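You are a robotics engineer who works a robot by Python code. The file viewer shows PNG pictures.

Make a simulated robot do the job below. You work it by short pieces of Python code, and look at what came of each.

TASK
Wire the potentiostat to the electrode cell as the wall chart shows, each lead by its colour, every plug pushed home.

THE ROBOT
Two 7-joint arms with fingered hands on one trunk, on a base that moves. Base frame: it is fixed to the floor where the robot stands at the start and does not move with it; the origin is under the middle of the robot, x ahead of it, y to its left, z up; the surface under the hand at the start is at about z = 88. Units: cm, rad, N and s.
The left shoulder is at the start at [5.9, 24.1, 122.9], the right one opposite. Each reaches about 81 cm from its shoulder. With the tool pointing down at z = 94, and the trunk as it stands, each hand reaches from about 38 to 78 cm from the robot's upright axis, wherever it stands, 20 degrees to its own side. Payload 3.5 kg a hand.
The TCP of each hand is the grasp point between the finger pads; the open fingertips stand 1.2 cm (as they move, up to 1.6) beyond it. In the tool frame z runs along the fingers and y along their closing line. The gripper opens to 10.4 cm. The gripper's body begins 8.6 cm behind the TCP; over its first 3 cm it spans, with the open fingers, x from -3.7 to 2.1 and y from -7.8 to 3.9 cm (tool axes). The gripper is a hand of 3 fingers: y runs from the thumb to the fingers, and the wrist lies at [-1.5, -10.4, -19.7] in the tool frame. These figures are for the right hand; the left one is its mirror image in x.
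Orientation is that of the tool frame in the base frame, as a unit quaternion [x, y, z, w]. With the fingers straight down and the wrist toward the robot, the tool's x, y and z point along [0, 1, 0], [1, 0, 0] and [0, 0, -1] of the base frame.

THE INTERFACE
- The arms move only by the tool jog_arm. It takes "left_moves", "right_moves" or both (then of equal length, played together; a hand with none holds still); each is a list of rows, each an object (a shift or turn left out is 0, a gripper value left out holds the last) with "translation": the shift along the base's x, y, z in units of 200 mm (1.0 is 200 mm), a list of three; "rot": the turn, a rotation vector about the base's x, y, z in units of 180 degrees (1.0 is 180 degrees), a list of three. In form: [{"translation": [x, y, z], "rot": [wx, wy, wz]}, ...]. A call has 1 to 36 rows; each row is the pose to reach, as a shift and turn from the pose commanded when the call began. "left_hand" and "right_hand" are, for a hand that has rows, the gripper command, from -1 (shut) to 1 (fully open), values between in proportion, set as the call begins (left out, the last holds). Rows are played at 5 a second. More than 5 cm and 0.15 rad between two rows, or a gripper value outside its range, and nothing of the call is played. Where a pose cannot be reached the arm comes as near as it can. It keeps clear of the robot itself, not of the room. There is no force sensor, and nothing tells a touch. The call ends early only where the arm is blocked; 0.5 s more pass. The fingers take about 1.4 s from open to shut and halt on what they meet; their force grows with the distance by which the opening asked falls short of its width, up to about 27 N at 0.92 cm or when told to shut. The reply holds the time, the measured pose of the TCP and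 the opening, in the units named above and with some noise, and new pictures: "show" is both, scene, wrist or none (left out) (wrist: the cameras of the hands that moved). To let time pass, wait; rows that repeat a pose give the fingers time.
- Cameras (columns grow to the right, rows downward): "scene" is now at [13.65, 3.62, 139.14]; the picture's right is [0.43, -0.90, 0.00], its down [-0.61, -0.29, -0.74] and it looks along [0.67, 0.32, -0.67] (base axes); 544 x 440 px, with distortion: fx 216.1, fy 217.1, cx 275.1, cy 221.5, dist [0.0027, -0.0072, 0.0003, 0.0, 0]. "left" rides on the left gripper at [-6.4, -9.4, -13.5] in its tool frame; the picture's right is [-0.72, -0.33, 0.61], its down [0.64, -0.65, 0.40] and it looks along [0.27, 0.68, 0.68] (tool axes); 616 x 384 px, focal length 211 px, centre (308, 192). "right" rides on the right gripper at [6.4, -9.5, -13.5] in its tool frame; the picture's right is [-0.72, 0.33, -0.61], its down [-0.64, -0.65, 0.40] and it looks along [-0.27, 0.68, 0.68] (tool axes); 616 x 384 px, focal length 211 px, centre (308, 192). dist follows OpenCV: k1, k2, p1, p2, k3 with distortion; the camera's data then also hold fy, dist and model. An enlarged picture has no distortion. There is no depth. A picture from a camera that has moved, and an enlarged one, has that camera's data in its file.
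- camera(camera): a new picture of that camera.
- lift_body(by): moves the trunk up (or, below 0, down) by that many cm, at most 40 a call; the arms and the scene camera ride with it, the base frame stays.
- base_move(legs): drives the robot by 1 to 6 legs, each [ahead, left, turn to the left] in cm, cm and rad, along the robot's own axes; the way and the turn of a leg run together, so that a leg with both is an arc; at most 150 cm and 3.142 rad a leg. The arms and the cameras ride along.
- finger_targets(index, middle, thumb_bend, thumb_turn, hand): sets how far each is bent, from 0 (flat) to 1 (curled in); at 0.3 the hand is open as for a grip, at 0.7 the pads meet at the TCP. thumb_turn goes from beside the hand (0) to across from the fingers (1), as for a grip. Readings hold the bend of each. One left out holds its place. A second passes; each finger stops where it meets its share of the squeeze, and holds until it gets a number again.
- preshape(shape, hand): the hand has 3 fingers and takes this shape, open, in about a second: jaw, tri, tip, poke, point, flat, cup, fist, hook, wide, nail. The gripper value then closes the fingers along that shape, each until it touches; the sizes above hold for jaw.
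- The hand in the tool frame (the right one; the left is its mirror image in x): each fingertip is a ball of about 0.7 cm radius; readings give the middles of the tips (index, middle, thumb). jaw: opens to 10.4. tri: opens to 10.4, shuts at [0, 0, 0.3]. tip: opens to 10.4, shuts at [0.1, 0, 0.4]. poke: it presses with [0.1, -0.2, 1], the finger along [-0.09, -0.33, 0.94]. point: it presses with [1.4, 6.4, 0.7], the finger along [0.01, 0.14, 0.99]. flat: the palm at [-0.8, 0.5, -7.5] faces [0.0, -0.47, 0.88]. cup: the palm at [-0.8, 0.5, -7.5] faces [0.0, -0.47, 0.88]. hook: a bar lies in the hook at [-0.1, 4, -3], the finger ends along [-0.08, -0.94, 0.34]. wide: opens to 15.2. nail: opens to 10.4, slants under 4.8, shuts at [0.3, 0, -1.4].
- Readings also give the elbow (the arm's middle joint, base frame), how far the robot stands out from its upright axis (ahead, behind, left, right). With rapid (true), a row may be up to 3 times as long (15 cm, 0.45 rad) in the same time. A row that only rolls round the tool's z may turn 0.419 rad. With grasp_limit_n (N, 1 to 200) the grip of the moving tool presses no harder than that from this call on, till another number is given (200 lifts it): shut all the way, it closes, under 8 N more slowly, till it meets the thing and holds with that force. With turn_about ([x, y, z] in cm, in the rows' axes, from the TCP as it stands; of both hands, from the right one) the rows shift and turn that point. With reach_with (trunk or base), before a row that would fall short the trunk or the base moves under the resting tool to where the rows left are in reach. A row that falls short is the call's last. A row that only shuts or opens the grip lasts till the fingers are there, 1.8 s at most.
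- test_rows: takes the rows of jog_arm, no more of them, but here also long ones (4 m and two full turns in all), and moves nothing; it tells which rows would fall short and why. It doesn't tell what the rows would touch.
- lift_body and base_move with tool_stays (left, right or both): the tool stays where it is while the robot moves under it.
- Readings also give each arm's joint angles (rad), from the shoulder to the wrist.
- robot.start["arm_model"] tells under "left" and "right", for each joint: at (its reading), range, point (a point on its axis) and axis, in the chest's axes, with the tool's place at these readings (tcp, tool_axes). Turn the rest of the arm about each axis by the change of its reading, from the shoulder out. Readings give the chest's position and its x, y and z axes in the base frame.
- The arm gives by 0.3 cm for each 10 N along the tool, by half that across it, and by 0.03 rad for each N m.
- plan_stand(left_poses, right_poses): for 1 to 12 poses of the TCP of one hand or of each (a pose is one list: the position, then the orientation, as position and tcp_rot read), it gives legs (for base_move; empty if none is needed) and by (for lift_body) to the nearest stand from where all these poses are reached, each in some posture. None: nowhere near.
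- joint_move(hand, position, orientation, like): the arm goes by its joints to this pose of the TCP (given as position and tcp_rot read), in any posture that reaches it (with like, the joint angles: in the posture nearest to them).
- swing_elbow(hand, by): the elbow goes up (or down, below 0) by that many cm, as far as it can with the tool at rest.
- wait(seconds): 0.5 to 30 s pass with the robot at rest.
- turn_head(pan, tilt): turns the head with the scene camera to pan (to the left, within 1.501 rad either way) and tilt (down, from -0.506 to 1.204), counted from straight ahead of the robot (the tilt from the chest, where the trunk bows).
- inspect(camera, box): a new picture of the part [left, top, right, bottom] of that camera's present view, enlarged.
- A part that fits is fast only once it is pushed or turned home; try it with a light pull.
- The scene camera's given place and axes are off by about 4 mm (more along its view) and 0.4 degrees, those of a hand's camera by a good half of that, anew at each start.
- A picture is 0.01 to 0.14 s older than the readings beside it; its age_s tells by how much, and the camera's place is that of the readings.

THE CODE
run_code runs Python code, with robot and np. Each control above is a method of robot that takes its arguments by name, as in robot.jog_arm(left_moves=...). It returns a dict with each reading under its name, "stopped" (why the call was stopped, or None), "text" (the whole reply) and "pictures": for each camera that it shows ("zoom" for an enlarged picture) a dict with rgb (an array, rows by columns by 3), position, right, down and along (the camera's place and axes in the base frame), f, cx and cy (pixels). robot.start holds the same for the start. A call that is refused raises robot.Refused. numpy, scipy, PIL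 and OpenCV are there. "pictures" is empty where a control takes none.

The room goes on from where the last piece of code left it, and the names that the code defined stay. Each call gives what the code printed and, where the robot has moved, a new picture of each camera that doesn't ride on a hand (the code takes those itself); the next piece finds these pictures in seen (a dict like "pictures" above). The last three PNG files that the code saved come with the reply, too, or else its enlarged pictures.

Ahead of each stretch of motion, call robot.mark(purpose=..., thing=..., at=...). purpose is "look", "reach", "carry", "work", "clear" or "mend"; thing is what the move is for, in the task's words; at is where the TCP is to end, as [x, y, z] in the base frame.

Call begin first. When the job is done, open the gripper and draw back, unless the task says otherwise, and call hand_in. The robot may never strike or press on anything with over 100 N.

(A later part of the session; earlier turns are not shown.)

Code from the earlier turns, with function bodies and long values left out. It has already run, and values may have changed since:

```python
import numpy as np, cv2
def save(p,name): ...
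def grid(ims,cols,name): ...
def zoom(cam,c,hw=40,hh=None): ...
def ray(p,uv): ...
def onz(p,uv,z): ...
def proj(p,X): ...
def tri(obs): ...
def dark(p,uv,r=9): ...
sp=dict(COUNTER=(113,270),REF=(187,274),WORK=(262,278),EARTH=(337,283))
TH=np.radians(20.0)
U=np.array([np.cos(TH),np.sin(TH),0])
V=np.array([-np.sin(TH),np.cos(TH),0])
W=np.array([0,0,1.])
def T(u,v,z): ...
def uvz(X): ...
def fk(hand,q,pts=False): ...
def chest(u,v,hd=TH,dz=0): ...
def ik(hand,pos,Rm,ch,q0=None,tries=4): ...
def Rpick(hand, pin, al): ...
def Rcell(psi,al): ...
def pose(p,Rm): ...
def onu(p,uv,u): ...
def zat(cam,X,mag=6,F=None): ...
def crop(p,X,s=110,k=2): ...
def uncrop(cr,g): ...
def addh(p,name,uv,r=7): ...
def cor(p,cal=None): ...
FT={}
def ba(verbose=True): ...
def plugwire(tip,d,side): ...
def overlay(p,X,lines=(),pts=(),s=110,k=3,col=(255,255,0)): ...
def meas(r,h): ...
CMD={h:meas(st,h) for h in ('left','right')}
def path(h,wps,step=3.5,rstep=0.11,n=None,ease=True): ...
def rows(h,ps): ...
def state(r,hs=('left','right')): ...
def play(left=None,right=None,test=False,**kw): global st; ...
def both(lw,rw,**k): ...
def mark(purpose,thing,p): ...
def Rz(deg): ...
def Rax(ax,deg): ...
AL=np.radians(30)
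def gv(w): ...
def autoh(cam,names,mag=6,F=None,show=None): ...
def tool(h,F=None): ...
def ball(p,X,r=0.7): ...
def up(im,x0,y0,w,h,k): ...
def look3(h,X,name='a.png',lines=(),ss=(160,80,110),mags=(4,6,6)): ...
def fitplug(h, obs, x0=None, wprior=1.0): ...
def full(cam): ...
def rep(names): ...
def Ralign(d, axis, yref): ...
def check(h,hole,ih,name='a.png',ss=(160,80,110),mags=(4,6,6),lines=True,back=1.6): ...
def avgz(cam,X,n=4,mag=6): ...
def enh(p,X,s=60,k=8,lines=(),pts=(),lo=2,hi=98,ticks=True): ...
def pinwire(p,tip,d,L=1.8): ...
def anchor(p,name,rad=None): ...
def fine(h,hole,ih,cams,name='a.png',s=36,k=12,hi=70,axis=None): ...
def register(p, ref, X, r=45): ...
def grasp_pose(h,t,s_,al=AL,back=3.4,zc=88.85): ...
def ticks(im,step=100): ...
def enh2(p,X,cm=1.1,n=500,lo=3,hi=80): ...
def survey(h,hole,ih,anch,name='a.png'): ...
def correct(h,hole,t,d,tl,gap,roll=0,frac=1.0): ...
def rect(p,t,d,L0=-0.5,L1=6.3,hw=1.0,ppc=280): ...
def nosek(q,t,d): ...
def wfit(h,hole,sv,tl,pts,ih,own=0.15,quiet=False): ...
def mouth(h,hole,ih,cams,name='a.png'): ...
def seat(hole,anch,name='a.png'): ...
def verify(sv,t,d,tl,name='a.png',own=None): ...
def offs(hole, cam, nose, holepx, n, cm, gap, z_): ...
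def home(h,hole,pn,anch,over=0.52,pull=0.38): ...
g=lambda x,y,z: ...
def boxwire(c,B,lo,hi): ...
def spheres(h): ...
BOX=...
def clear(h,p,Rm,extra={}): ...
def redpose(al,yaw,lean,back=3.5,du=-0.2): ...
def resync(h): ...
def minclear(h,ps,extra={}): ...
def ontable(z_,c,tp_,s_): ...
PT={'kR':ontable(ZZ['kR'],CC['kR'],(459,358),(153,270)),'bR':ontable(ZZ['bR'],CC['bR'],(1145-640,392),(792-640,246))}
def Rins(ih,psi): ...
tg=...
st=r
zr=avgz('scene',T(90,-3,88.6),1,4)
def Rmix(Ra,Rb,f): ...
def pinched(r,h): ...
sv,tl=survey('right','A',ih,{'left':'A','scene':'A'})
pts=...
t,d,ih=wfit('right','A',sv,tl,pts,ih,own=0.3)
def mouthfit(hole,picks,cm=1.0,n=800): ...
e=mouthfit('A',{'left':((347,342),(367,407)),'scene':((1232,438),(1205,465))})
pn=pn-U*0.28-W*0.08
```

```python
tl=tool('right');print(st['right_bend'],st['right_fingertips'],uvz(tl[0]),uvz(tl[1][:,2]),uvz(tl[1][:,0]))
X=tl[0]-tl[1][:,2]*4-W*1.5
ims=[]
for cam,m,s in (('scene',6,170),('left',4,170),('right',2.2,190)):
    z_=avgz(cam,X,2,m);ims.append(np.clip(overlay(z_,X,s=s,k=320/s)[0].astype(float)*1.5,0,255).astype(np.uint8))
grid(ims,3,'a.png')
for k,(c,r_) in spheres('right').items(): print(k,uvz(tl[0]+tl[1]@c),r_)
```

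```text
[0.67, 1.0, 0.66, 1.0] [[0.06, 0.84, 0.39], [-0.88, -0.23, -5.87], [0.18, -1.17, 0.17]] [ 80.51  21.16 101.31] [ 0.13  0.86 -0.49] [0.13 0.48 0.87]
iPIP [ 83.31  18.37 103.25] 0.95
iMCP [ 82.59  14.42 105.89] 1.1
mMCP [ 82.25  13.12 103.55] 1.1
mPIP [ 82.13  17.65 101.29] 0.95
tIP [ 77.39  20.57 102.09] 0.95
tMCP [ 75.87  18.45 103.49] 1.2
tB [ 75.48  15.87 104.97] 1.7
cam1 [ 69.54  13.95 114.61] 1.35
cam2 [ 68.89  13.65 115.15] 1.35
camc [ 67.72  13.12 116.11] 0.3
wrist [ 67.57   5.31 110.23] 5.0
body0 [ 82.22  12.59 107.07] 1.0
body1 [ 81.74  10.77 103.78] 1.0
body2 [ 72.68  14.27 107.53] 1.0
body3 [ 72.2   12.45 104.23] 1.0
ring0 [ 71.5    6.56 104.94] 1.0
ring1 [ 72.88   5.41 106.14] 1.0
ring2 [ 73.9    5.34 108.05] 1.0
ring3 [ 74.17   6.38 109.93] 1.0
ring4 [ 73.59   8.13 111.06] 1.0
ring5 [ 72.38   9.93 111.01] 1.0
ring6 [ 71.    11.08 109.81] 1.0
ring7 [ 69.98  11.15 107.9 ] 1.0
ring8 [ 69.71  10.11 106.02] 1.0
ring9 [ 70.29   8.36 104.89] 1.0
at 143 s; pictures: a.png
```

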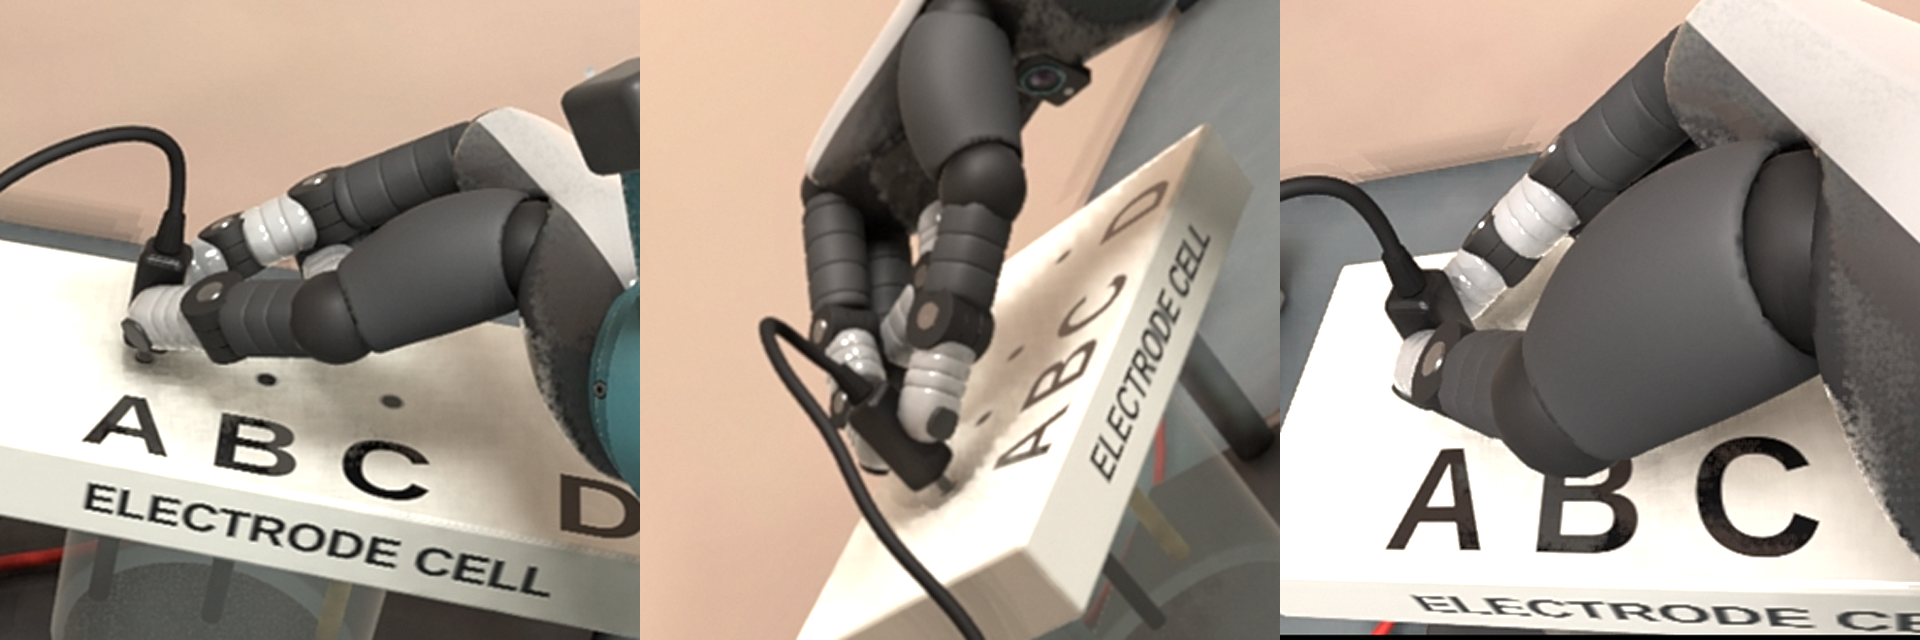

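```python
print(st['text'])
old=sv['right']
print('own px before',(uncrop(old[2],(1213,670))-[old[0]['cx'],old[0]['cy']])/old[0]['f'])
sv,tl=survey('right','A',ih,{'left':'B'})
```

```text
time_s: 142.8
left_position: [45.53, 69.22, 104.38]
left_tcp_rot: [0.858, 0.483, 0.087, 0.153]
left_grip_width: 2.46
left_shape: tip
left_bend: [0.6, 0.93, 0.61, 1.0]
left_fingertips: [[-0.02, 1.88, 0.37], [0.95, -0.35, -4.7], [-0.03, -2.02, 0.27]]
left_joint angles: [1.464, 1.248, -1.396, 1.627, 2.171, -0.73, -0.836]
left_elbow: [4.41, 76.93, 120.33]
right_position: [68.48, 47.36, 101.26]
right_tcp_rot: [0.564, 0.655, 0.308, -0.398]
right_grip_width: 0.55
right_shape: tip
right_bend: [0.67, 1.0, 0.66, 1.0]
right_fingertips: [[0.06, 0.84, 0.39], [-0.88, -0.23, -5.87], [0.18, -1.17, 0.17]]
right_joint angles: [1.326, 0.335, -1.356, 1.138, -2.094, 0.386, -1.662]
right_elbow: [47.14, 4.06, 112.77]
right joints allow a turn about the tool's z of: [1.222, -0.175]
trunk travel left (down, up): [-32.2, 43.2]
robot x, y, heading: [5.16, 22.3, 0.344]
stands out: [71.6, 24.0, 58.0, 38.6]
chest position: [8.58, 23.67, 122.68]
chest axes: [[0.935, 0.3369, -0.1109], [-0.339, 0.9408, -0.0001], [0.1043, 0.0376, 0.9938]]
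head pan, tilt: [0.3, 0.721]
own px before [-0.13  0.1 ]
anchor B [-5.74 -4.99]
at 143 s; pictures: a.png
```

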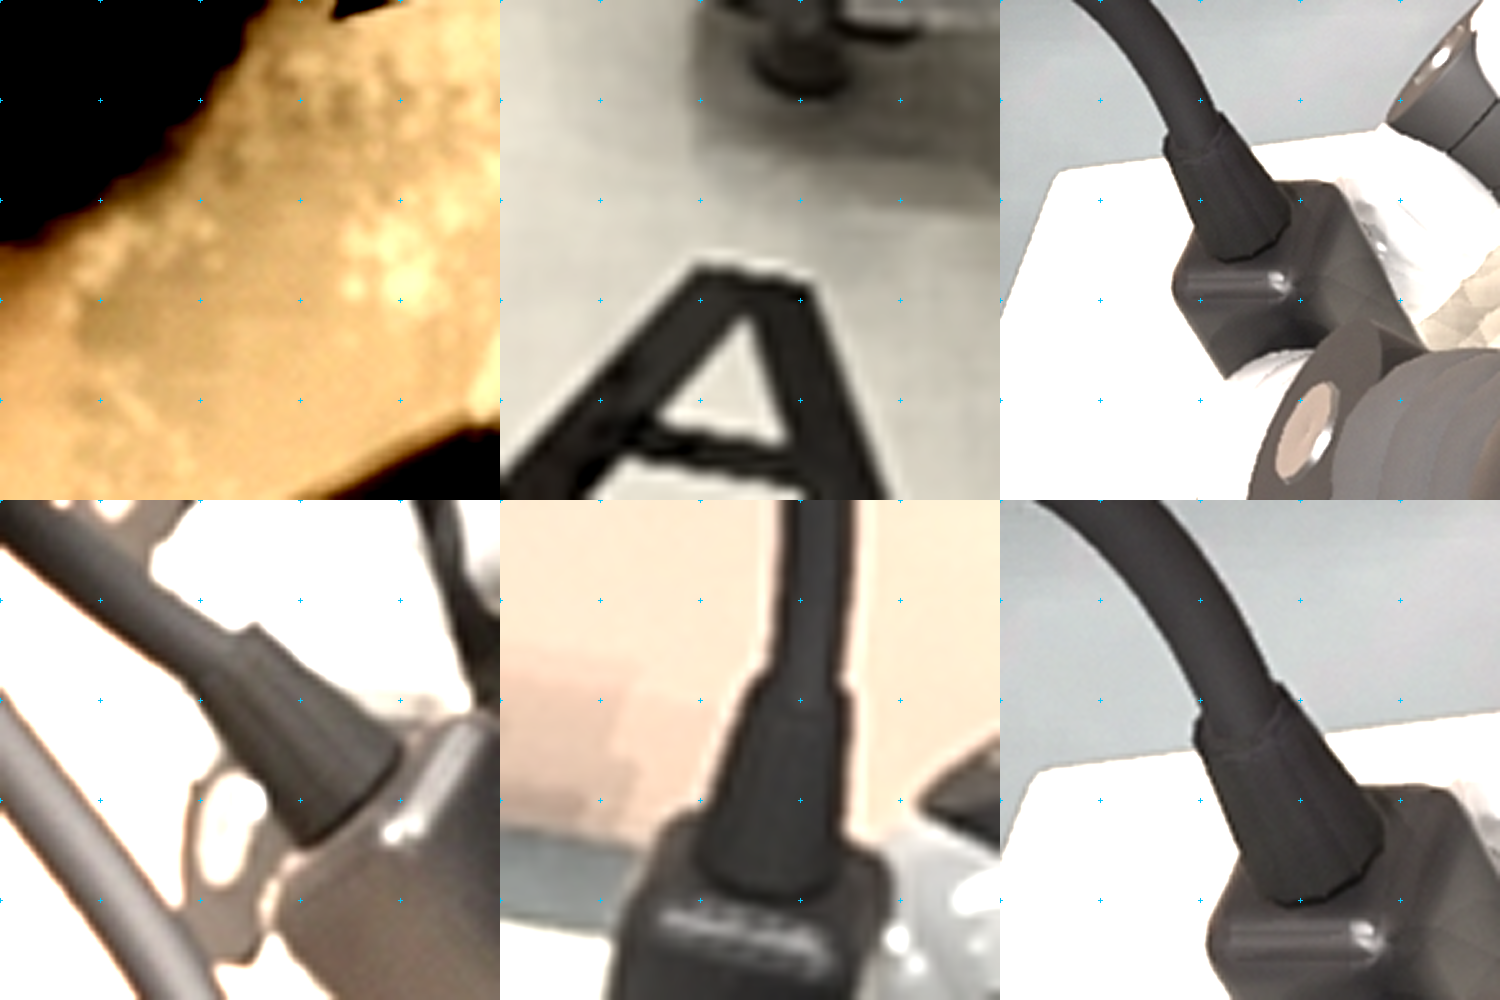

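```python
np.set_printoptions(precision=3)
print('own px before',(uncrop(old[2],(1213,670))-[old[0]['cx'],old[0]['cy']])/old[0]['f']*15.5)
n_=sv['right'];print('own px now',(uncrop(n_[2],(1238,715))-[n_[0]['cx'],n_[0]['cy']])/n_[0]['f']*15.5)
np.set_printoptions(precision=2)
S1=tri([(cor(sv['left'][0]),uncrop(sv['left'][2],(222,657))),(cor(sv['scene'][0]),uncrop(sv['scene'][2],(800,692)))]);print(uvz(S1[0]-FT['A']),S1[1],'in tool',tl[1].T@(S1[0]-tl[0]),'before',ih[0]-5.8*ih[1])
X=tl[0]+tl[1]@np.array([-1.6,2,-3])
z_=avgz('left',X,4,6);z2=avgz('scene',X,4,6)
grid([enh2(z_,X,cm=3.2,n=900,lo=2,hi=75)[0],enh2(z2,X,cm=4,n=900,lo=2,hi=75)[0]],2,'a.png')
```

```text
own px before [-1.973  1.617]
own px now [-1.964  1.685]
[ 0.18 -0.05  4.5 ] [0.03, 0.03] in tool [ 2.34  0.18 -0.51] before [ 2.45  0.32 -0.36]
at 143 s; pictures: a.png
```

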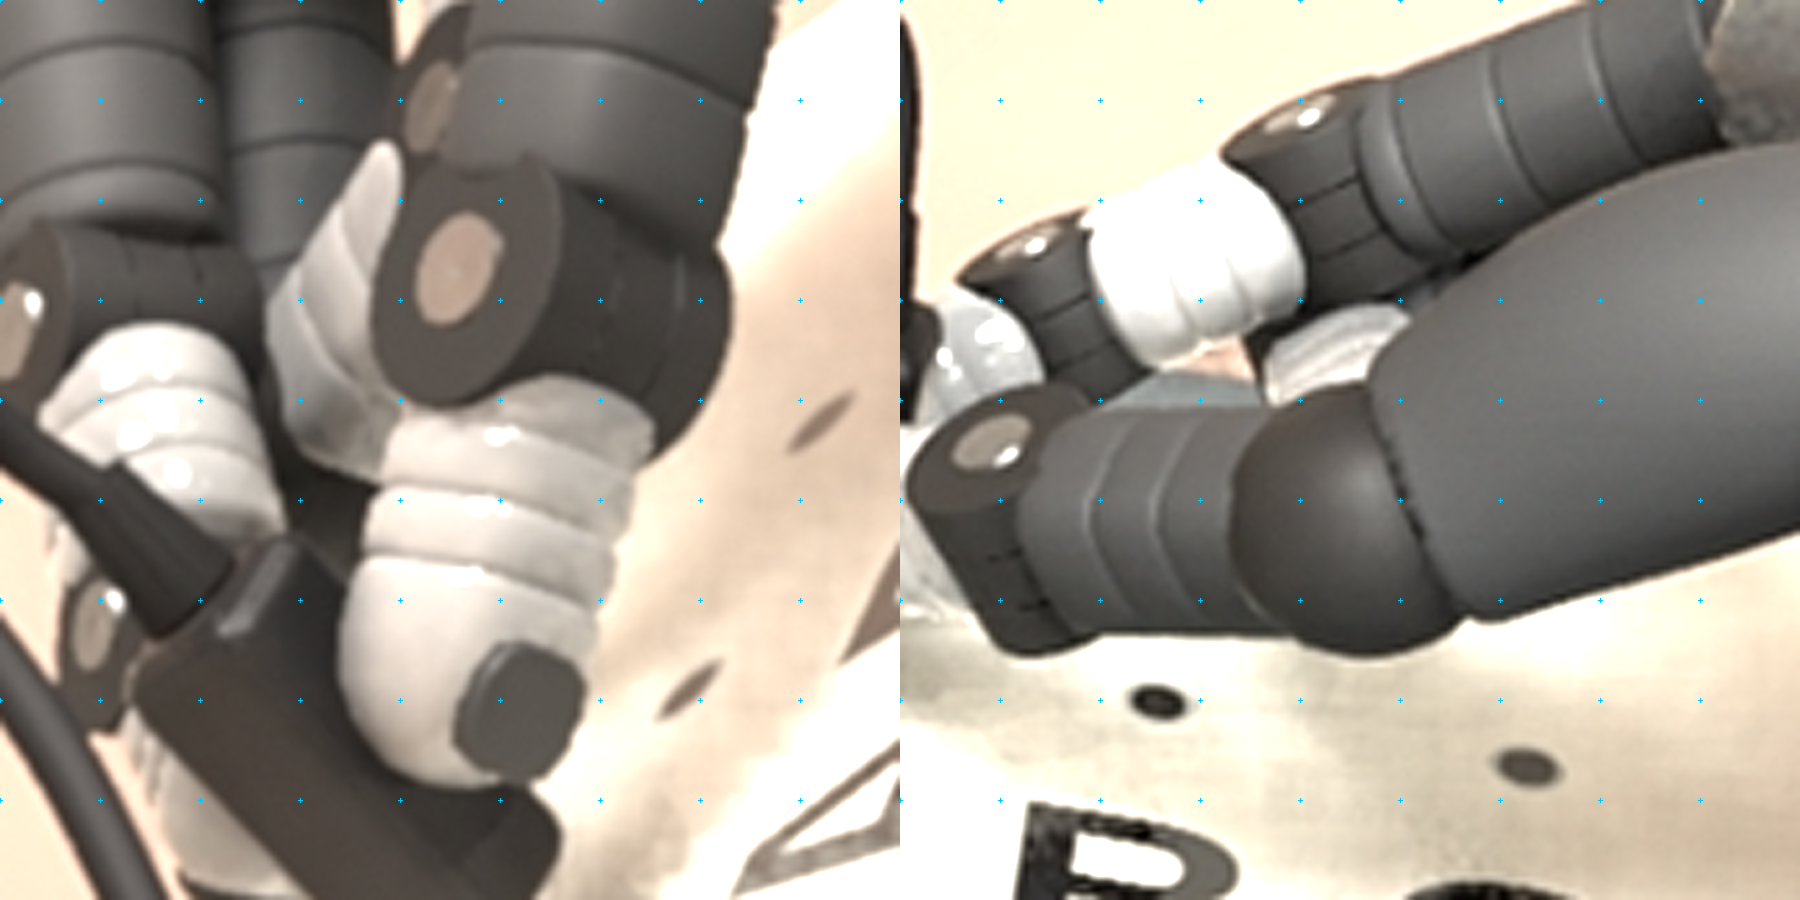

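```python
p0,R0=CMD['right'];pn=pn-U*0.12+V*0.03
r=play(right=[(pn-W*x,R0) for x in (0.0,0.35,0.6,0.85,1.05,1.05)])
se=seat('A',{'scene':'C','left':'B'})
```

```text
right uvz [ 80.38  21.21 100.73] err [0.11 0.   1.11] rot err deg [ 0.73 -0.65 -0.19] w 0.56 tips [[0.03, 1.0, 0.44], [-0.88, -0.23, -5.87], [0.06, -1.14, 0.21]] q [1.307, 0.332, -1.353, 1.127, -2.112, 0.358, -1.658] elbow [ 45.69 -12.31 112.25]
stopped None chest [ 15.88  19.22 122.69]
anchor C [-4.33 -6.3 ]
anchor B [-18.57   9.93]
at 144 s; pictures: scene, a.png
```

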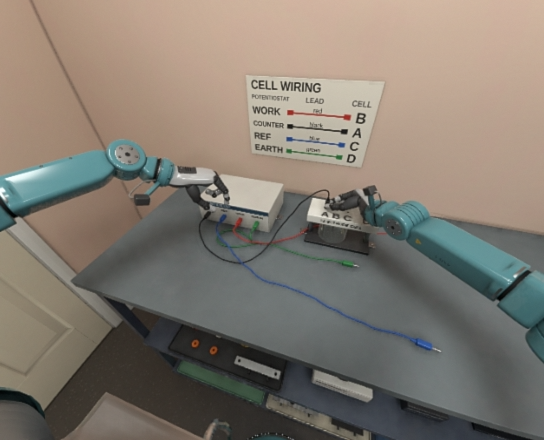

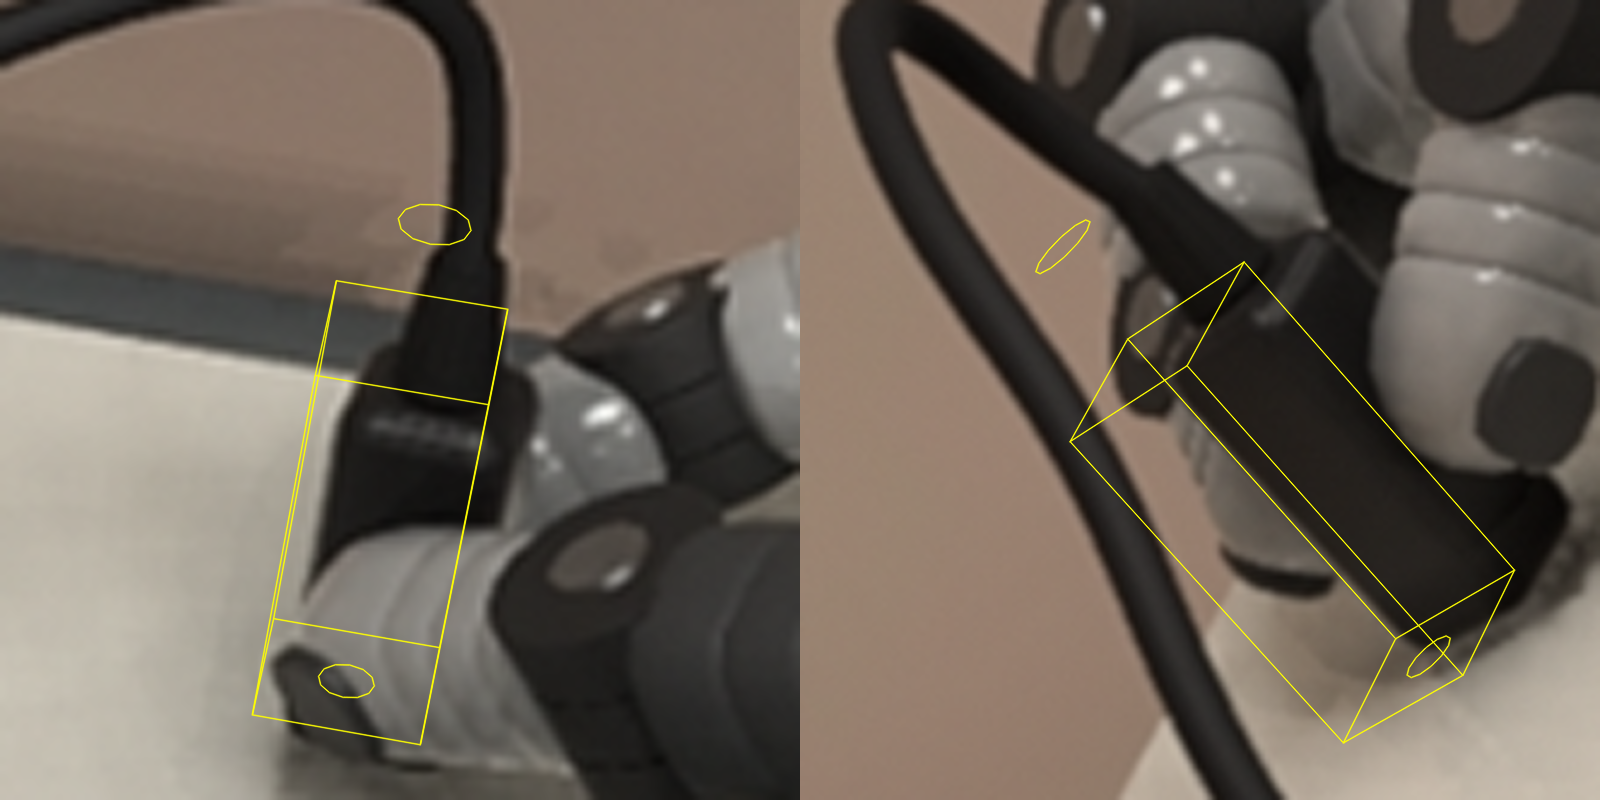

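```python
REFL=sv['left'][0]
ANC={'scene':(sv['scene'][0],T(77.8,21.9,99.1)),'left':(REFL,T(77.6,22.2,99.1))}
se=seat('A',ANC,'a.png')
r=play(right=[(pn+W*x,R0) for x in (-0.5,0.0,0.35,0.6,0.6)])
se=seat('A',ANC,'b.png')
```

```text
register [ 0.04 -0.04] 0.957
register [-1.75 -4.35] 0.965
right uvz [ 80.39  21.23 100.84] err [ 0.11  0.02 -0.43] rot err deg [-0.4   0.08 -0.15] w 0.5 tips [[0.03, 1.0, 0.44], [-0.88, -0.23, -5.87], [-0.19, -1.08, 0.2]] q [1.319, 0.337, -1.351, 1.147, -2.115, 0.396, -1.644] elbow [ 45.54 -12.16 112.87]
stopped None chest [ 16.19  19.22 122.69]
register [ 0.33 -0.18] 0.961
register [-3.08 -3.52] 0.976
at 145 s; pictures: scene, a.png, b.png
```

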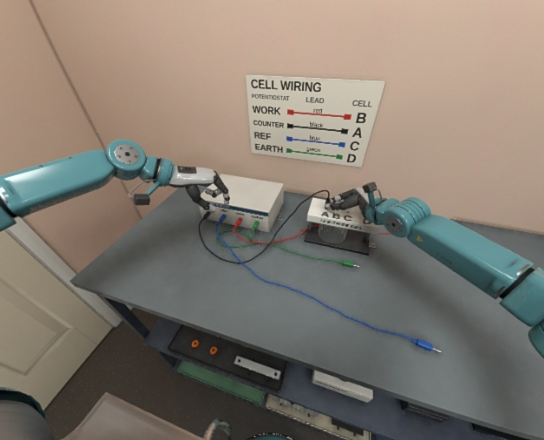

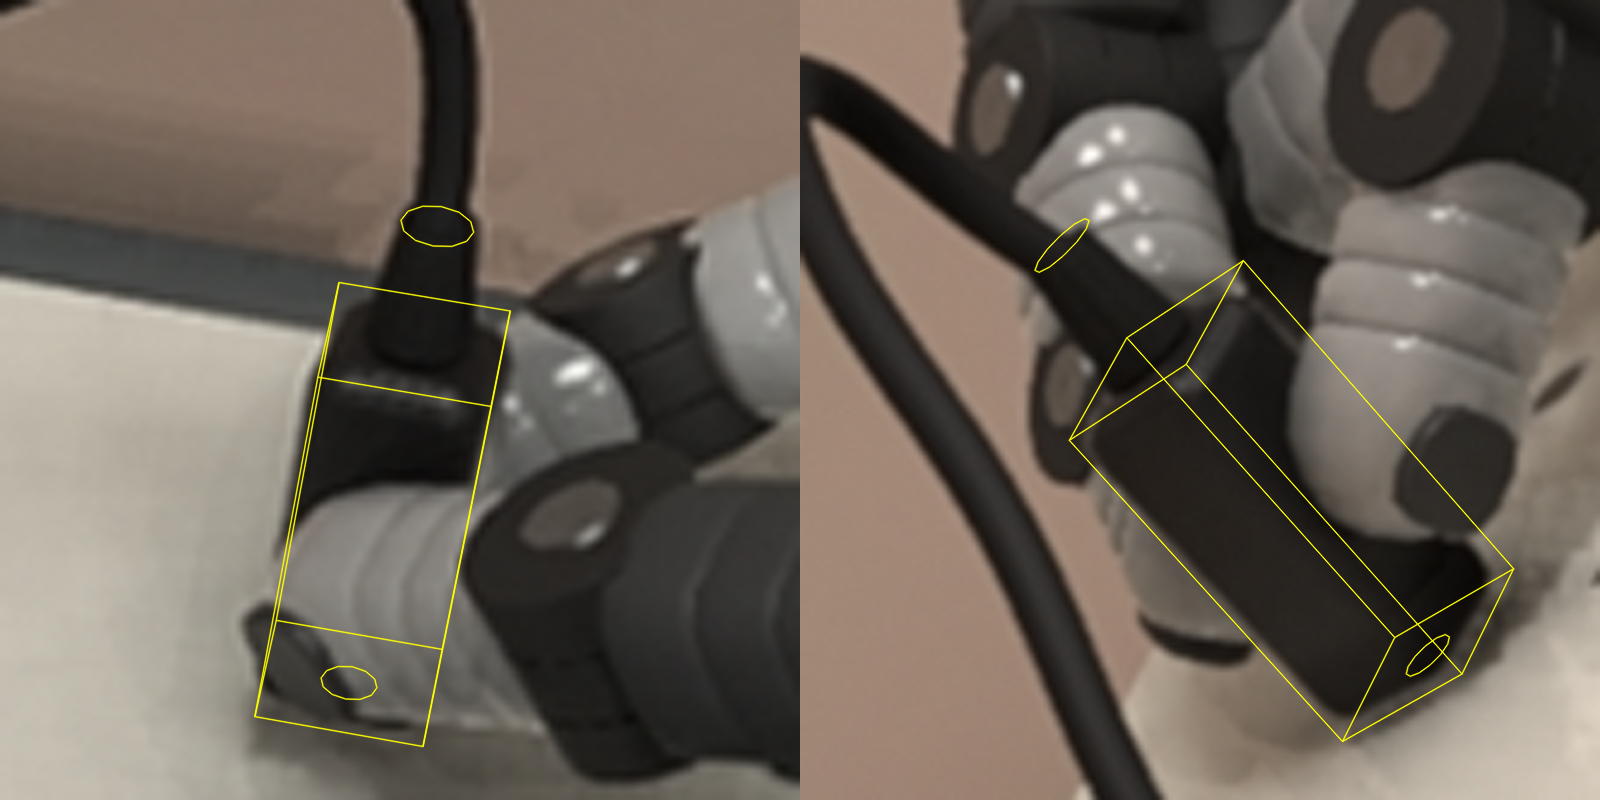

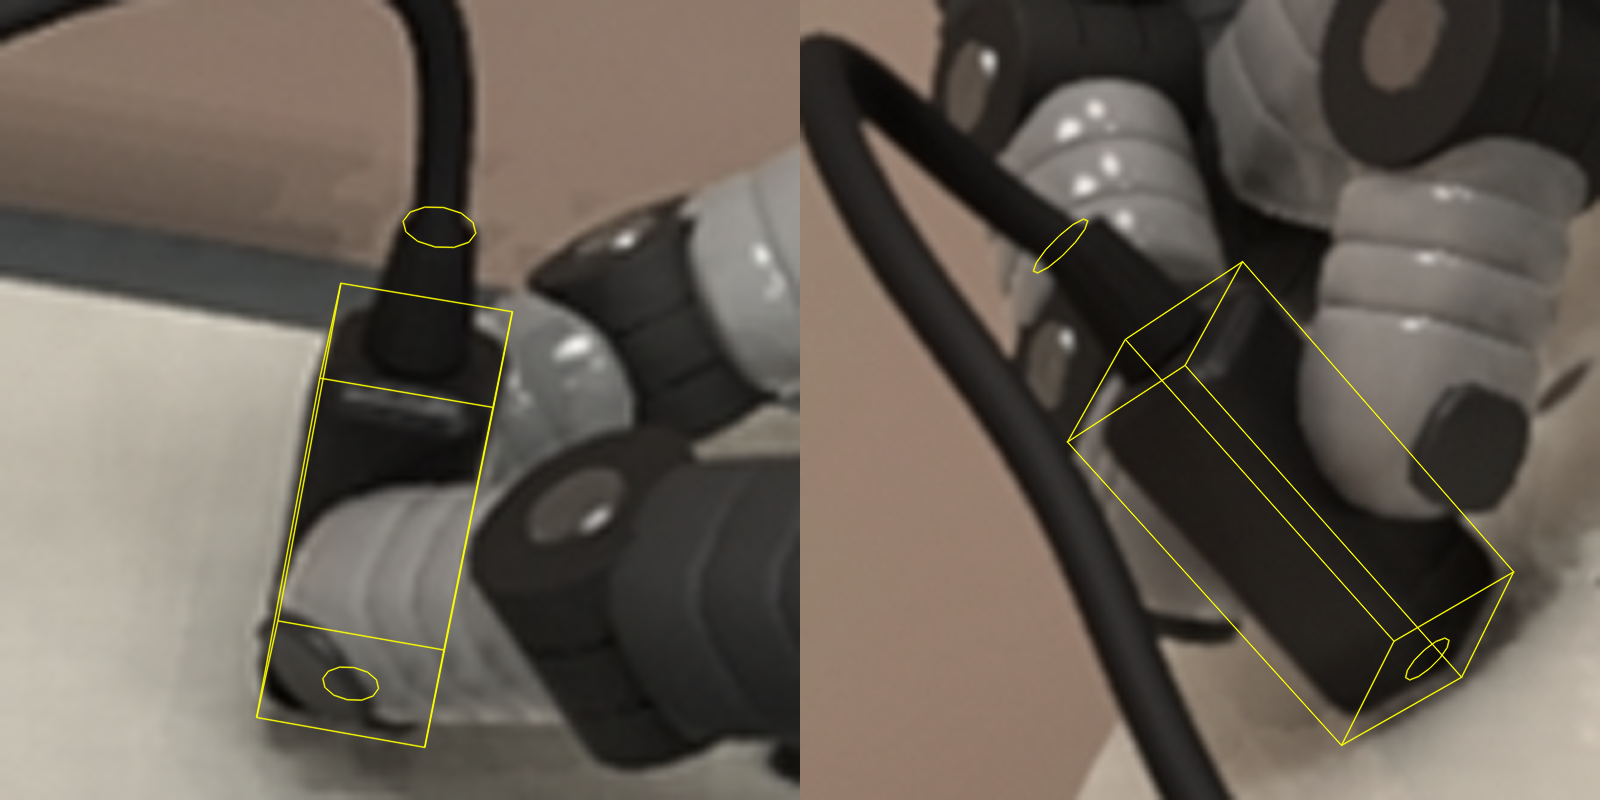

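```python
pr=pn+W*0.12;zt=R0[:,2]
mark('clear','black plug in cell A',pr-zt*8+W*2)
r=play(right=[(pr,R0)])
r=play(right=[(pr,R0)],right_hand=gv(2.4))
Rup=Rmix(R0,Rpick('right',-V,AL),0.3)
r=play(right=path('right',[(pr-zt*2.5+W*0.3,R0),(T(79,9,108),Rup)],step=2.6))
se=seat('A',ANC,'b.png')
q=cor(zr);X=(onz(q,(372,254),88.6)+onz(q,(300,243),88.6))/2;print(uvz(onz(q,(372,254),88.6)),uvz(onz(q,(300,243),88.6)))
z_=avgz('scene',X,1,6);c=overlay(z_,X,s=160,k=2);save({'rgb':c[0]},'a.png')
```

```text
right uvz [ 80.41  21.2  100.8 ] err [ 0.14 -0.01  0.01] rot err deg [ 0.19  0.06 -0.02] w 0.5 tips [[0.03, 1.0, 0.44], [-0.88, -0.23, -5.87], [-0.05, -1.12, 0.24]] q [1.318, 0.335, -1.353, 1.14, -2.107, 0.384, -1.653] elbow [ 45.54 -12.16 112.87]
stopped None chest [ 16.06  19.28 122.67]
right uvz [ 80.24  21.03 100.78] err [-0.03 -0.17 -0.01] rot err deg [ 0.08  0.02 -0.13] w 2.45 tips [[-0.02, 1.91, 0.45], [-0.82, -0.45, -4.78], [-0.06, -2.02, 0.23]] q [1.318, 0.337, -1.354, 1.14, -2.107, 0.384, -1.655] elbow [ 45.81 -12.29 112.42]
stopped None chest [ 16.06  19.27 122.66]
right uvz [ 79.06   8.9  108.09] err [ 0.06 -0.1   0.09] rot err deg [ 0.02  0.21 -0.28] w 2.45 tips [[-0.02, 1.91, 0.45], [-0.82, -0.45, -4.78], [0.07, -2.05, 0.21]] q [1.632, 0.56, -1.438, 1.323, -1.89, 0.864, -1.963] elbow [ 45.16 -18.59 121.54]
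stopped None chest [ 16.06  19.27 122.66]
register [ 0.38 -0.14] 0.964
register [-2.94 -3.75] 0.906
[ 88.78 -11.08  88.6 ] [88.46 -5.59 88.6 ]
at 149 s; pictures: scene, b.png, a.png
```

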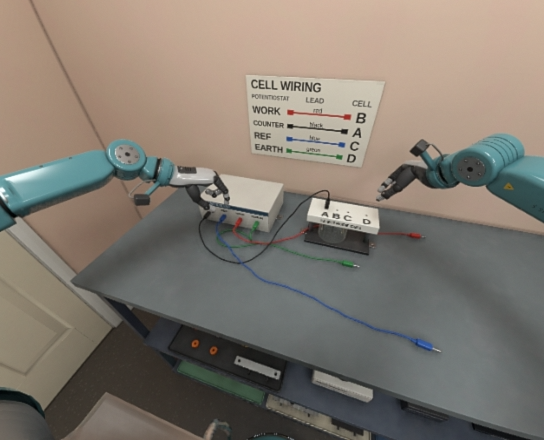

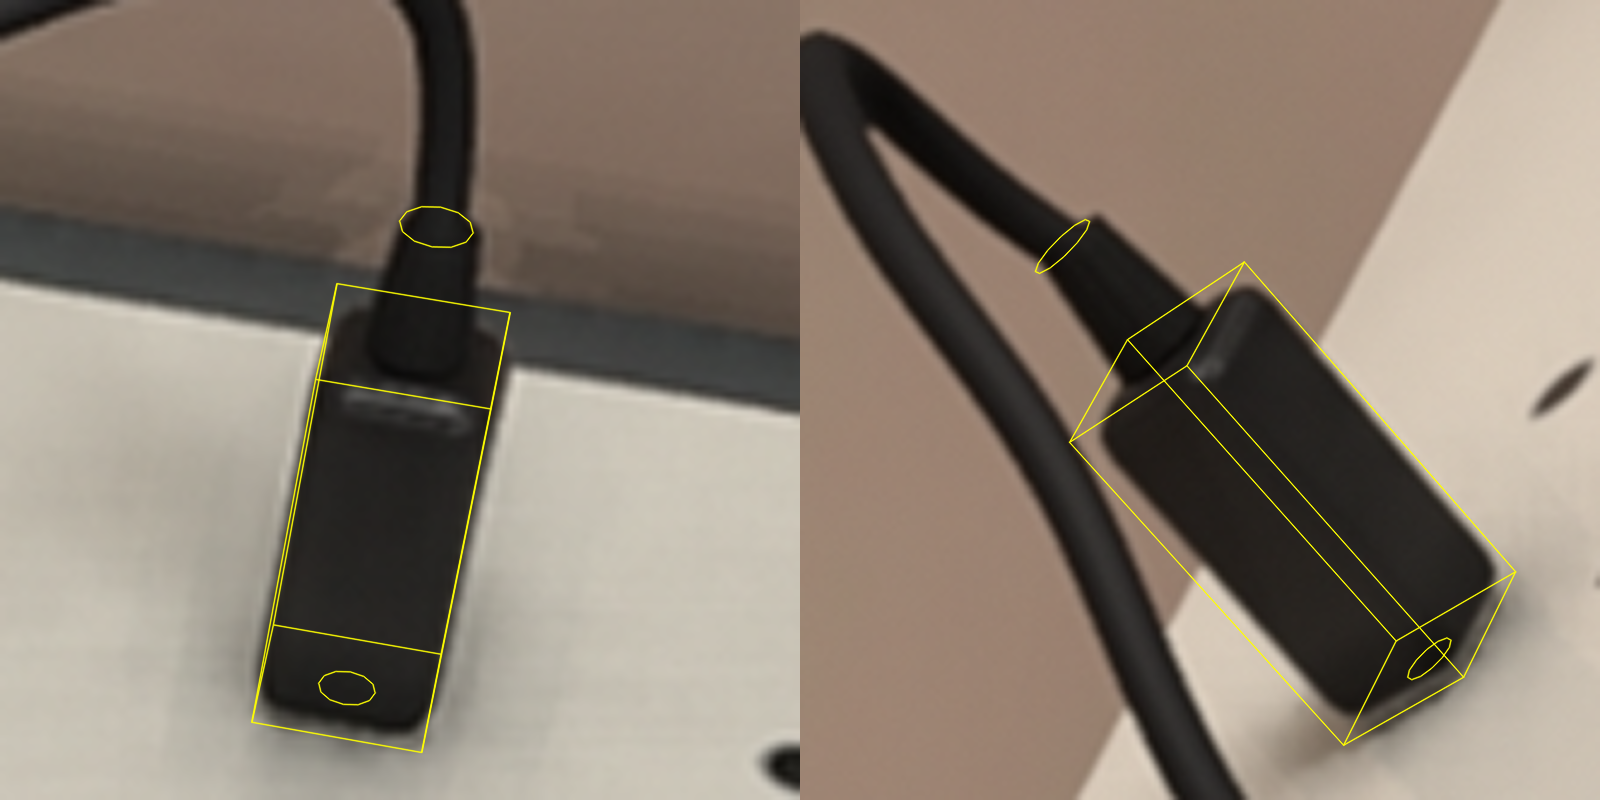

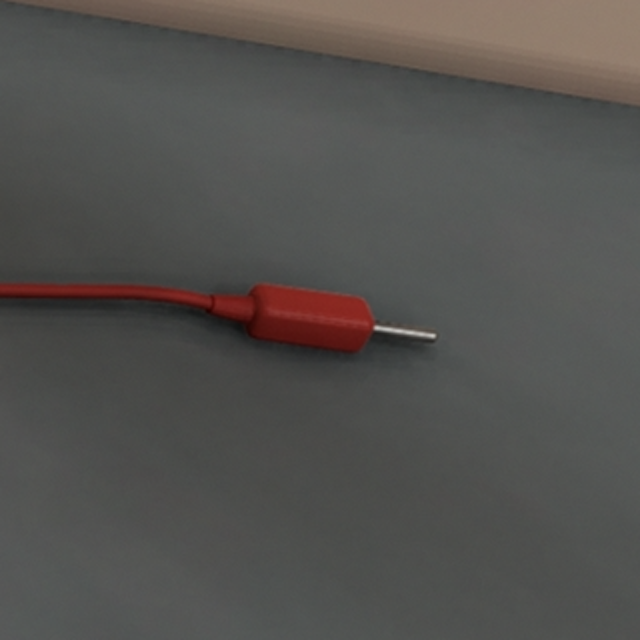

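```python
PT['rR']=ontable(z_,c,(436,338),(212,304))
for al in (18,20,22,25,30):
    pg,Rg,gp=grasp_pose('right',*[x.copy() for x in PT['rR']],al=np.radians(al),back=3.7);print(al,uvz(pg),clear('right',pg,Rg))
pg,Rg,gp=grasp_pose('right',*[x.copy() for x in PT['rR']],al=np.radians(20),back=3.7)
a_=np.radians(20);d_=np.array([-np.cos(a_),0,np.sin(a_)]);ihR2=(np.array([0.05,0.1,0.42])+3.7*d_,d_)
Ri=Rins(ihR2,80);pB=FT['B']-W*1.8-Ri@ihR2[0];print(uvz(pB),clear('right',pB,Ri))
bx=st['robot x, y, heading'];b0=uvz([bx[0],bx[1],0])
for hd in (12,16,20):
    ch=chest(b0[0],b0[1],TH+np.radians(hd),0);print('heading',hd,'left',ik('left',*CMD['left'],ch,q0=st['left_joint angles'],tries=1))
    for n,p,Rm in [('rR',pg,Rg),('B',pB,Ri)]+[x for x in tg if x[0] in('bR','gR','D80')]:
        e,q=ik('right',p,Rm,ch,q0=st['right_joint angles'],tries=1);print(' ',n,round(e,2),q,'elbow',uvz(ch[0]+ch[1]@fk('right',q,True)[2][3]))
```

```text
[ 88.79 -11.24  88.6 ] [88.45 -5.52 88.6 ] len 5.73
18 [88.62 -7.44 89.26] {'wall': (10.0, 'mMCP'), 'pot': (34.7, 'cam2'), 'lid': (1.7, 'cam1'), 'cellbody': (3.1, 'cam1'), 'table': (1.5, 'tIP')}
20 [88.62 -7.43 89.26] {'wall': (10.0, 'mMCP'), 'pot': (34.3, 'cam2'), 'lid': (1.1, 'cam2'), 'cellbody': (2.5, 'cam1'), 'table': (1.5, 'tIP')}
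22 [88.62 -7.41 89.25] {'wall': (10.1, 'mMCP'), 'pot': (33.8, 'cam2'), 'lid': (0.5, 'cam2'), 'cellbody': (2.0, 'cam1'), 'table': (1.5, 'tIP')}
25 [88.62 -7.39 89.25] {'wall': (10.1, 'mMCP'), 'pot': (33.2, 'cam2'), 'lid': (-0.3, 'cam2'), 'cellbody': (1.2, 'cam1'), 'table': (1.5, 'tIP')}
30 [88.62 -7.36 89.23] {'wall': (10.1, 'iPIP'), 'pot': (32.2, 'cam2'), 'lid': (-1.4, 'cam2'), 'cellbody': (-0.1, 'cam1'), 'table': (1.4, 'tIP')}
[ 80.58  18.27 101.08] {'wall': (18.5, 'iPIP'), 'pot': (20.8, 'tIP'), 'lid': (0.6, 'mPIP'), 'cellbody': (2.8, 'mPIP'), 'table': (11.7, 'mPIP')}
heading 12 left (np.float64(0.0001588713946036281), array([ 1.52,  0.86, -1.43,  1.39,  2.17, -0.79, -0.88]))
  rR 0.0 [ 1.47  0.52 -1.77  0.68 -2.13  0.79 -2.58] elbow [ 52.14  -9.66 116.85]
  B 0.0 [ 0.9   0.69 -0.9   1.46 -2.3   0.31 -1.63] elbow [ 45.27 -16.34 107.01]
  bR 0.0 [ 1.45  0.87 -2.01  2.36 -2.58  1.94 -1.37] elbow [ 47.86 -19.64 116.94]
  gR 0.0 [ 1.58  0.28 -1.97  1.46 -2.34  1.55 -1.73] elbow [ 53.23  -2.69 118.94]
  D80 0.0 [ 1.15  0.96 -1.27  1.49 -2.    0.24 -1.74] elbow [ 44.98 -22.08 113.86]
heading 16 left (np.float64(3.1341628266922675e-05), array([ 1.52,  0.73, -1.42,  1.29,  2.17, -0.83, -0.91]))
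  rR 0.0 [ 1.49  0.68 -1.79  0.86 -2.18  0.82 -2.47] elbow [ 53.04 -11.66 117.63]
  B 0.0 [ 0.8   0.78 -0.79  1.55 -2.36  0.34 -1.58] elbow [ 45.65 -16.8  106.56]
  bR 0.0 [ 1.45  0.95 -2.04  2.41 -2.59  1.96 -1.32] elbow [ 49.12 -19.3  117.2 ]
  gR 0.0 [ 1.59  0.39 -1.98  1.55 -2.35  1.59 -1.69] elbow [ 54.78  -2.95 119.17]
  D80 0.0 [ 1.06  1.07 -1.19  1.57 -2.1   0.24 -1.63] elbow [ 45.41 -22.58 114.13]
heading 20 left (np.float64(3.311064250469229e-05), array([ 1.53,  0.6 , -1.41,  1.18,  2.18, -0.87, -0.96]))
  rR 0.0 [ 1.49  0.83 -1.79  0.99 -2.23  0.84 -2.4 ] elbow [ 53.78 -12.98 118.19]
  B 0.0 [ 0.67  0.85 -0.66  1.62 -2.4   0.35 -1.53] elbow [ 45.95 -17.15 106.29]
  bR 0.0 [ 1.47  1.03 -2.11  2.46 -2.6   1.96 -1.26] elbow [ 50.55 -18.67 117.88]
  gR 0.0 [ 1.58  0.49 -1.97  1.64 -2.36  1.62 -1.65] elbow [ 56.21  -3.17 119.25]
  D80 0.0 [ 0.94  1.18 -1.09  1.64 -2.2   0.22 -1.52] elbow [ 45.84 -22.92 114.73]
at 149 s; pictures: none, as the robot has not moved
```

```python
q=cor(zr);e1,e2=uvz(onz(q,(183,141),99.1)),uvz(onz(q,(188,215),99.1));print(e1,e2)
ve=min(e1[1],e2[1])-0.1
BOX['lid']=((76.1,ve,96.9),(85.1,26.8,99.1));BOX['cellbody']=((75.5,ve-0.3,88),(85.6,27.2,96.9))
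for al in (26,25,24,23,22,21,20):
    pg,Rg,gp=grasp_pose('right',*[x.copy() for x in PT['rR']],al=np.radians(al),back=3.6);c_=clear('right',pg,Rg)
    if c_['lid'][0]>=1.3: break
print(al,c_);ALr=al
mark('reach','red lead, right plug',pg)
r=robot.base_move(legs=[[0,0,float(np.radians(13))]],tool_stays='both');st=r;print(r['stopped'],r['robot x, y, heading'])
for h in ('left','right'):
    p,Rm=meas(r,h);print(h,uvz(p),uvz(p-CMD[h][0]));resync(h)
ps=path('right',[(T(84,-4,103),Rmix(CMD['right'][1],Rg,0.65)),(pg+W*6-V*1.2,Rg),(pg+W*3.5-V*0.4,Rg)],step=2.8)
print(len(ps),minclear('right',ps));tr=robot.test_rows(right_moves=rows('right',ps+[(pg,Rg)]))['text'];print(tr)
if tr.startswith('every'):
    r=play(right=ps)
    zl=avgz('right',gp,1,4);c1=overlay(zl,gp,plugwire(PT['rR'][0],PT['rR'][0]-PT['rR'][1],W),s=160,k=2);save({'rgb':c1[0]},'a.png')
```

```text
[85.06  6.88 99.1 ] [76.34  6.97 99.1 ]
24 {'wall': (10.1, 'mMCP'), 'pot': (33.5, 'cam2'), 'lid': (1.4, 'cam2'), 'cellbody': (2.4, 'cam1'), 'table': (1.5, 'tIP')}
None [4.86, 22.73, 0.574]
left [ 66.45  49.41 104.38] [-0.05 -0.09 -0.12]
right [ 79.09   8.86 108.07] [ 0.09 -0.14  0.07]
13 {'wall': (10.0, 'mMCP', 11), 'pot': (32.9, 'tIP', 0), 'lid': (3.8, 'cam1', 12), 'cellbody': (5.5, 'cam1', 12), 'table': (5.0, 'tIP', 12)}
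every row is in reach
right fingertips at the last pose, as now bent (base frame): [[87.6, 23.9, 88.8], [85.0, 24.3, 93.9], [84.0, 22.4, 88.9]]
right uvz [88.64 -7.79 92.53] err [ 0.02  0.11 -0.22] rot err deg [0.32 0.04 0.02] w 2.45 tips [[-0.02, 1.91, 0.45], [-0.82, -0.45, -4.78], [0.07, -2.05, 0.21]] q [1.527, 0.579, -1.723, 0.794, -2.218, 0.909, -2.566] elbow [ 52.18 -11.21 118.25]
stopped None chest [ 15.95  20.05 122.88]
at 155 s; pictures: scene, a.png
```

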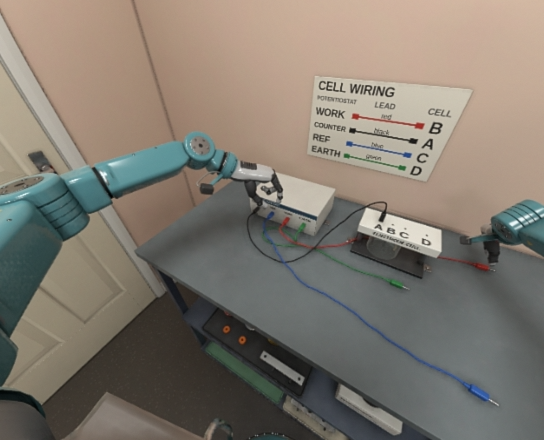

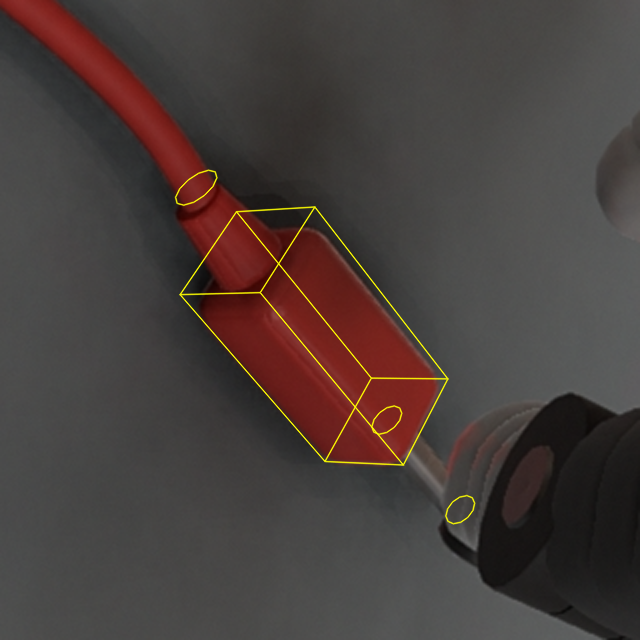

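```python
r=play(right=[(pg+W*x-V*v,Rg) for x,v in ((2.3,0.15),(1.2,0.05),(0.5,0.05),(0.12,0.05),(0.03,0.05))])
o=look3('right',gp,'b.png',ss=(160,110,110))
r=play(right=[CMD['right']],right_hand=-1)
a_=np.radians(ALr-0.5);d_=np.array([-np.cos(a_),0,np.sin(a_)]);ihR2=(np.array([0.1,0.1,0.62])+3.5*d_,d_)
Ri=Rins(ihR2,80);so=FT['B']+W*1.1-Ri@ihR2[0]
EX={'plugA':((80.1,21.2,99),(81.4,22.5,103.2))}
ps=path('right',[(pg+W*4.5-V*0.5,Rg),(T(89.5,-1,102),Rmix(Rg,Ri,0.4)),(T(88,11,106),Rmix(Rg,Ri,0.85)),(so+T(2.5,-0.8,2),Rmix(Rg,Ri,0.98)),(so,Ri)],step=2.6)
print(len(ps),minclear('right',ps,EX));tr=robot.test_rows(right_moves=rows('right',ps+[(so-W*4,Ri)]))['text'];print(tr)
```

```text
right uvz [88.65 -7.43 89.28] err [0.02 0.12 0.  ] rot err deg [ 0.25 -0.02  0.19] w 2.45 tips [[-0.02, 1.91, 0.45], [-0.82, -0.45, -4.78], [-0.16, -2.02, 0.31]] q [1.463, 0.524, -1.73, 0.696, -2.229, 0.841, -2.552] elbow [ 52.25  -9.   116.34]
stopped None chest [ 15.93  20.04 122.88]
right uvz [88.68 -7.4  89.33] err [0.05 0.15 0.05] rot err deg [ 0.25 -0.02  0.19] w 0.99 tips [[0.14, 1.35, 0.5], [-0.82, -0.45, -4.78], [-0.01, -1.37, 0.23]] q [1.464, 0.522, -1.73, 0.696, -2.229, 0.841, -2.553] elbow [ 52.25  -9.   116.34]
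stopped None chest [ 15.93  20.05 122.88]
22 {'wall': (9.2, 'iPIP', 8), 'pot': (21.8, 'tIP', 21), 'lid': (2.2, 'cam2', 0), 'cellbody': (3.5, 'cam1', 0), 'table': (2.7, 'tIP', 0), 'plugA': (3.8, 'tIP', 21)}
every row is in reach
right fingertips at the last pose, as now bent (base frame): [[70.7, 45.3, 99.7], [69.9, 39.9, 101.0], [68.2, 44.7, 99.7]]
at 157 s; pictures: scene, b.png
```

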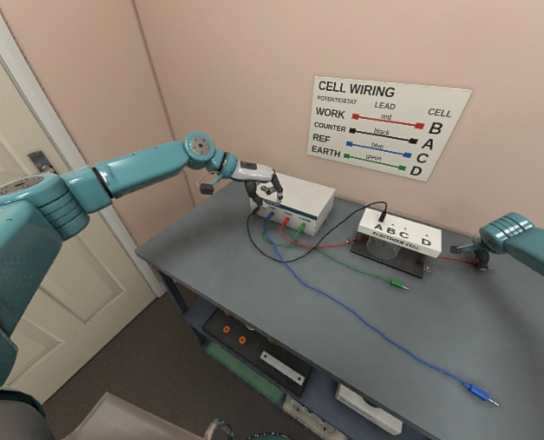

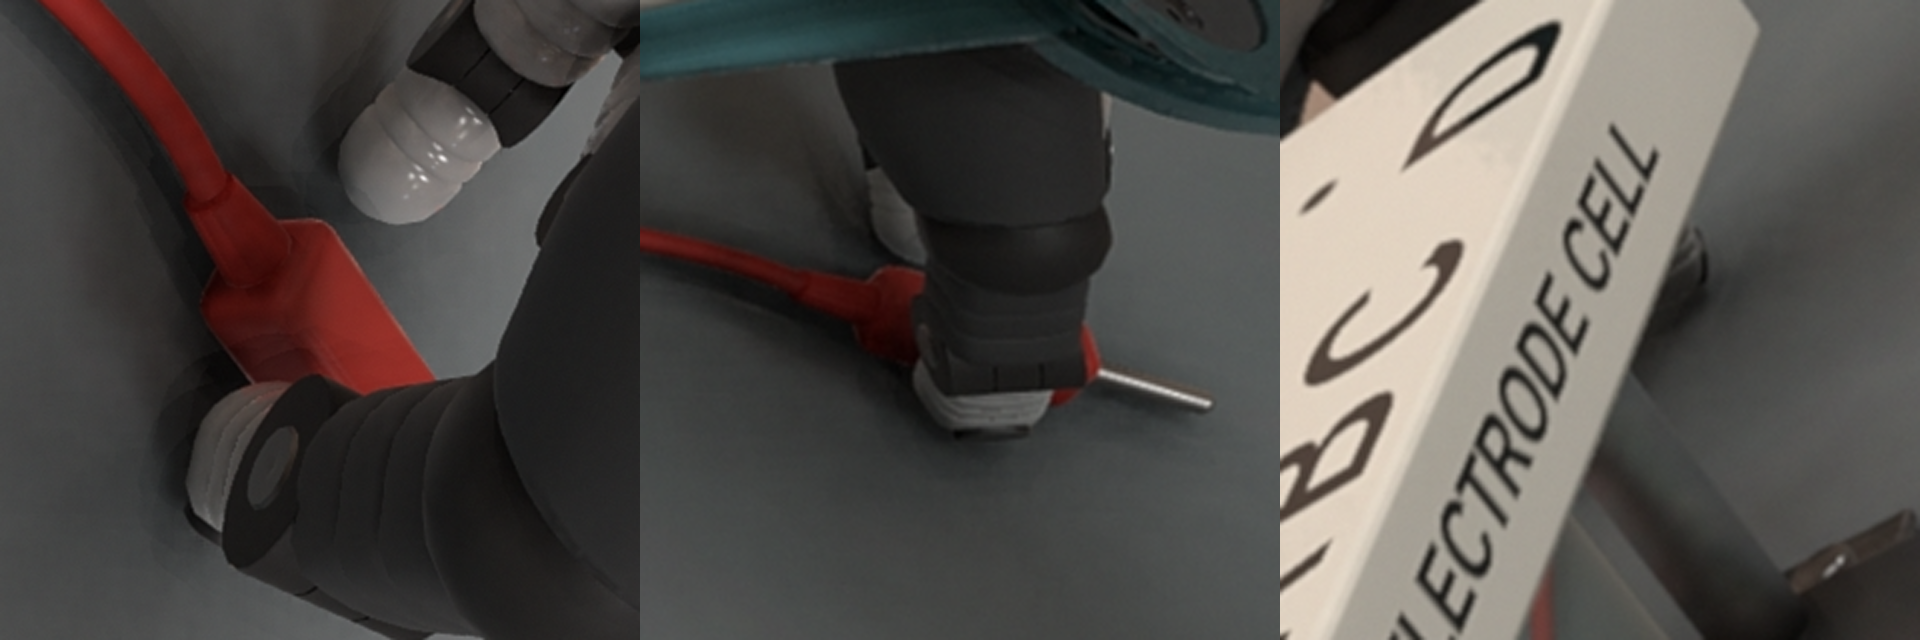

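```python
mark('carry','red lead, right plug to cell B',so)
r=play(right=ps)
sv,tl=survey('right','B',ihR2,{'left':'B','scene':'B'})
o=look3('right',FT['B']+W*3.5,'b.png',ss=(170,170,190))
```

```text
right uvz [ 80.65  18.33 103.73] err [ 0.11  0.25 -0.11] rot err deg [-0.21  0.06  0.24] w 0.75 tips [[0.11, 1.09, 0.36], [-0.75, -0.24, -5.85], [0.0, -1.18, 0.33]] q [1.101, 0.799, -1.108, 1.532, -2.37, 0.365, -1.396] elbow [ 47.02 -17.69 111.42]
stopped None chest [ 15.95  20.05 122.87]
anchor B [-3.47 -4.58]
anchor B [0.39 0.25]
at 162 s; pictures: scene, a.png, b.png
```

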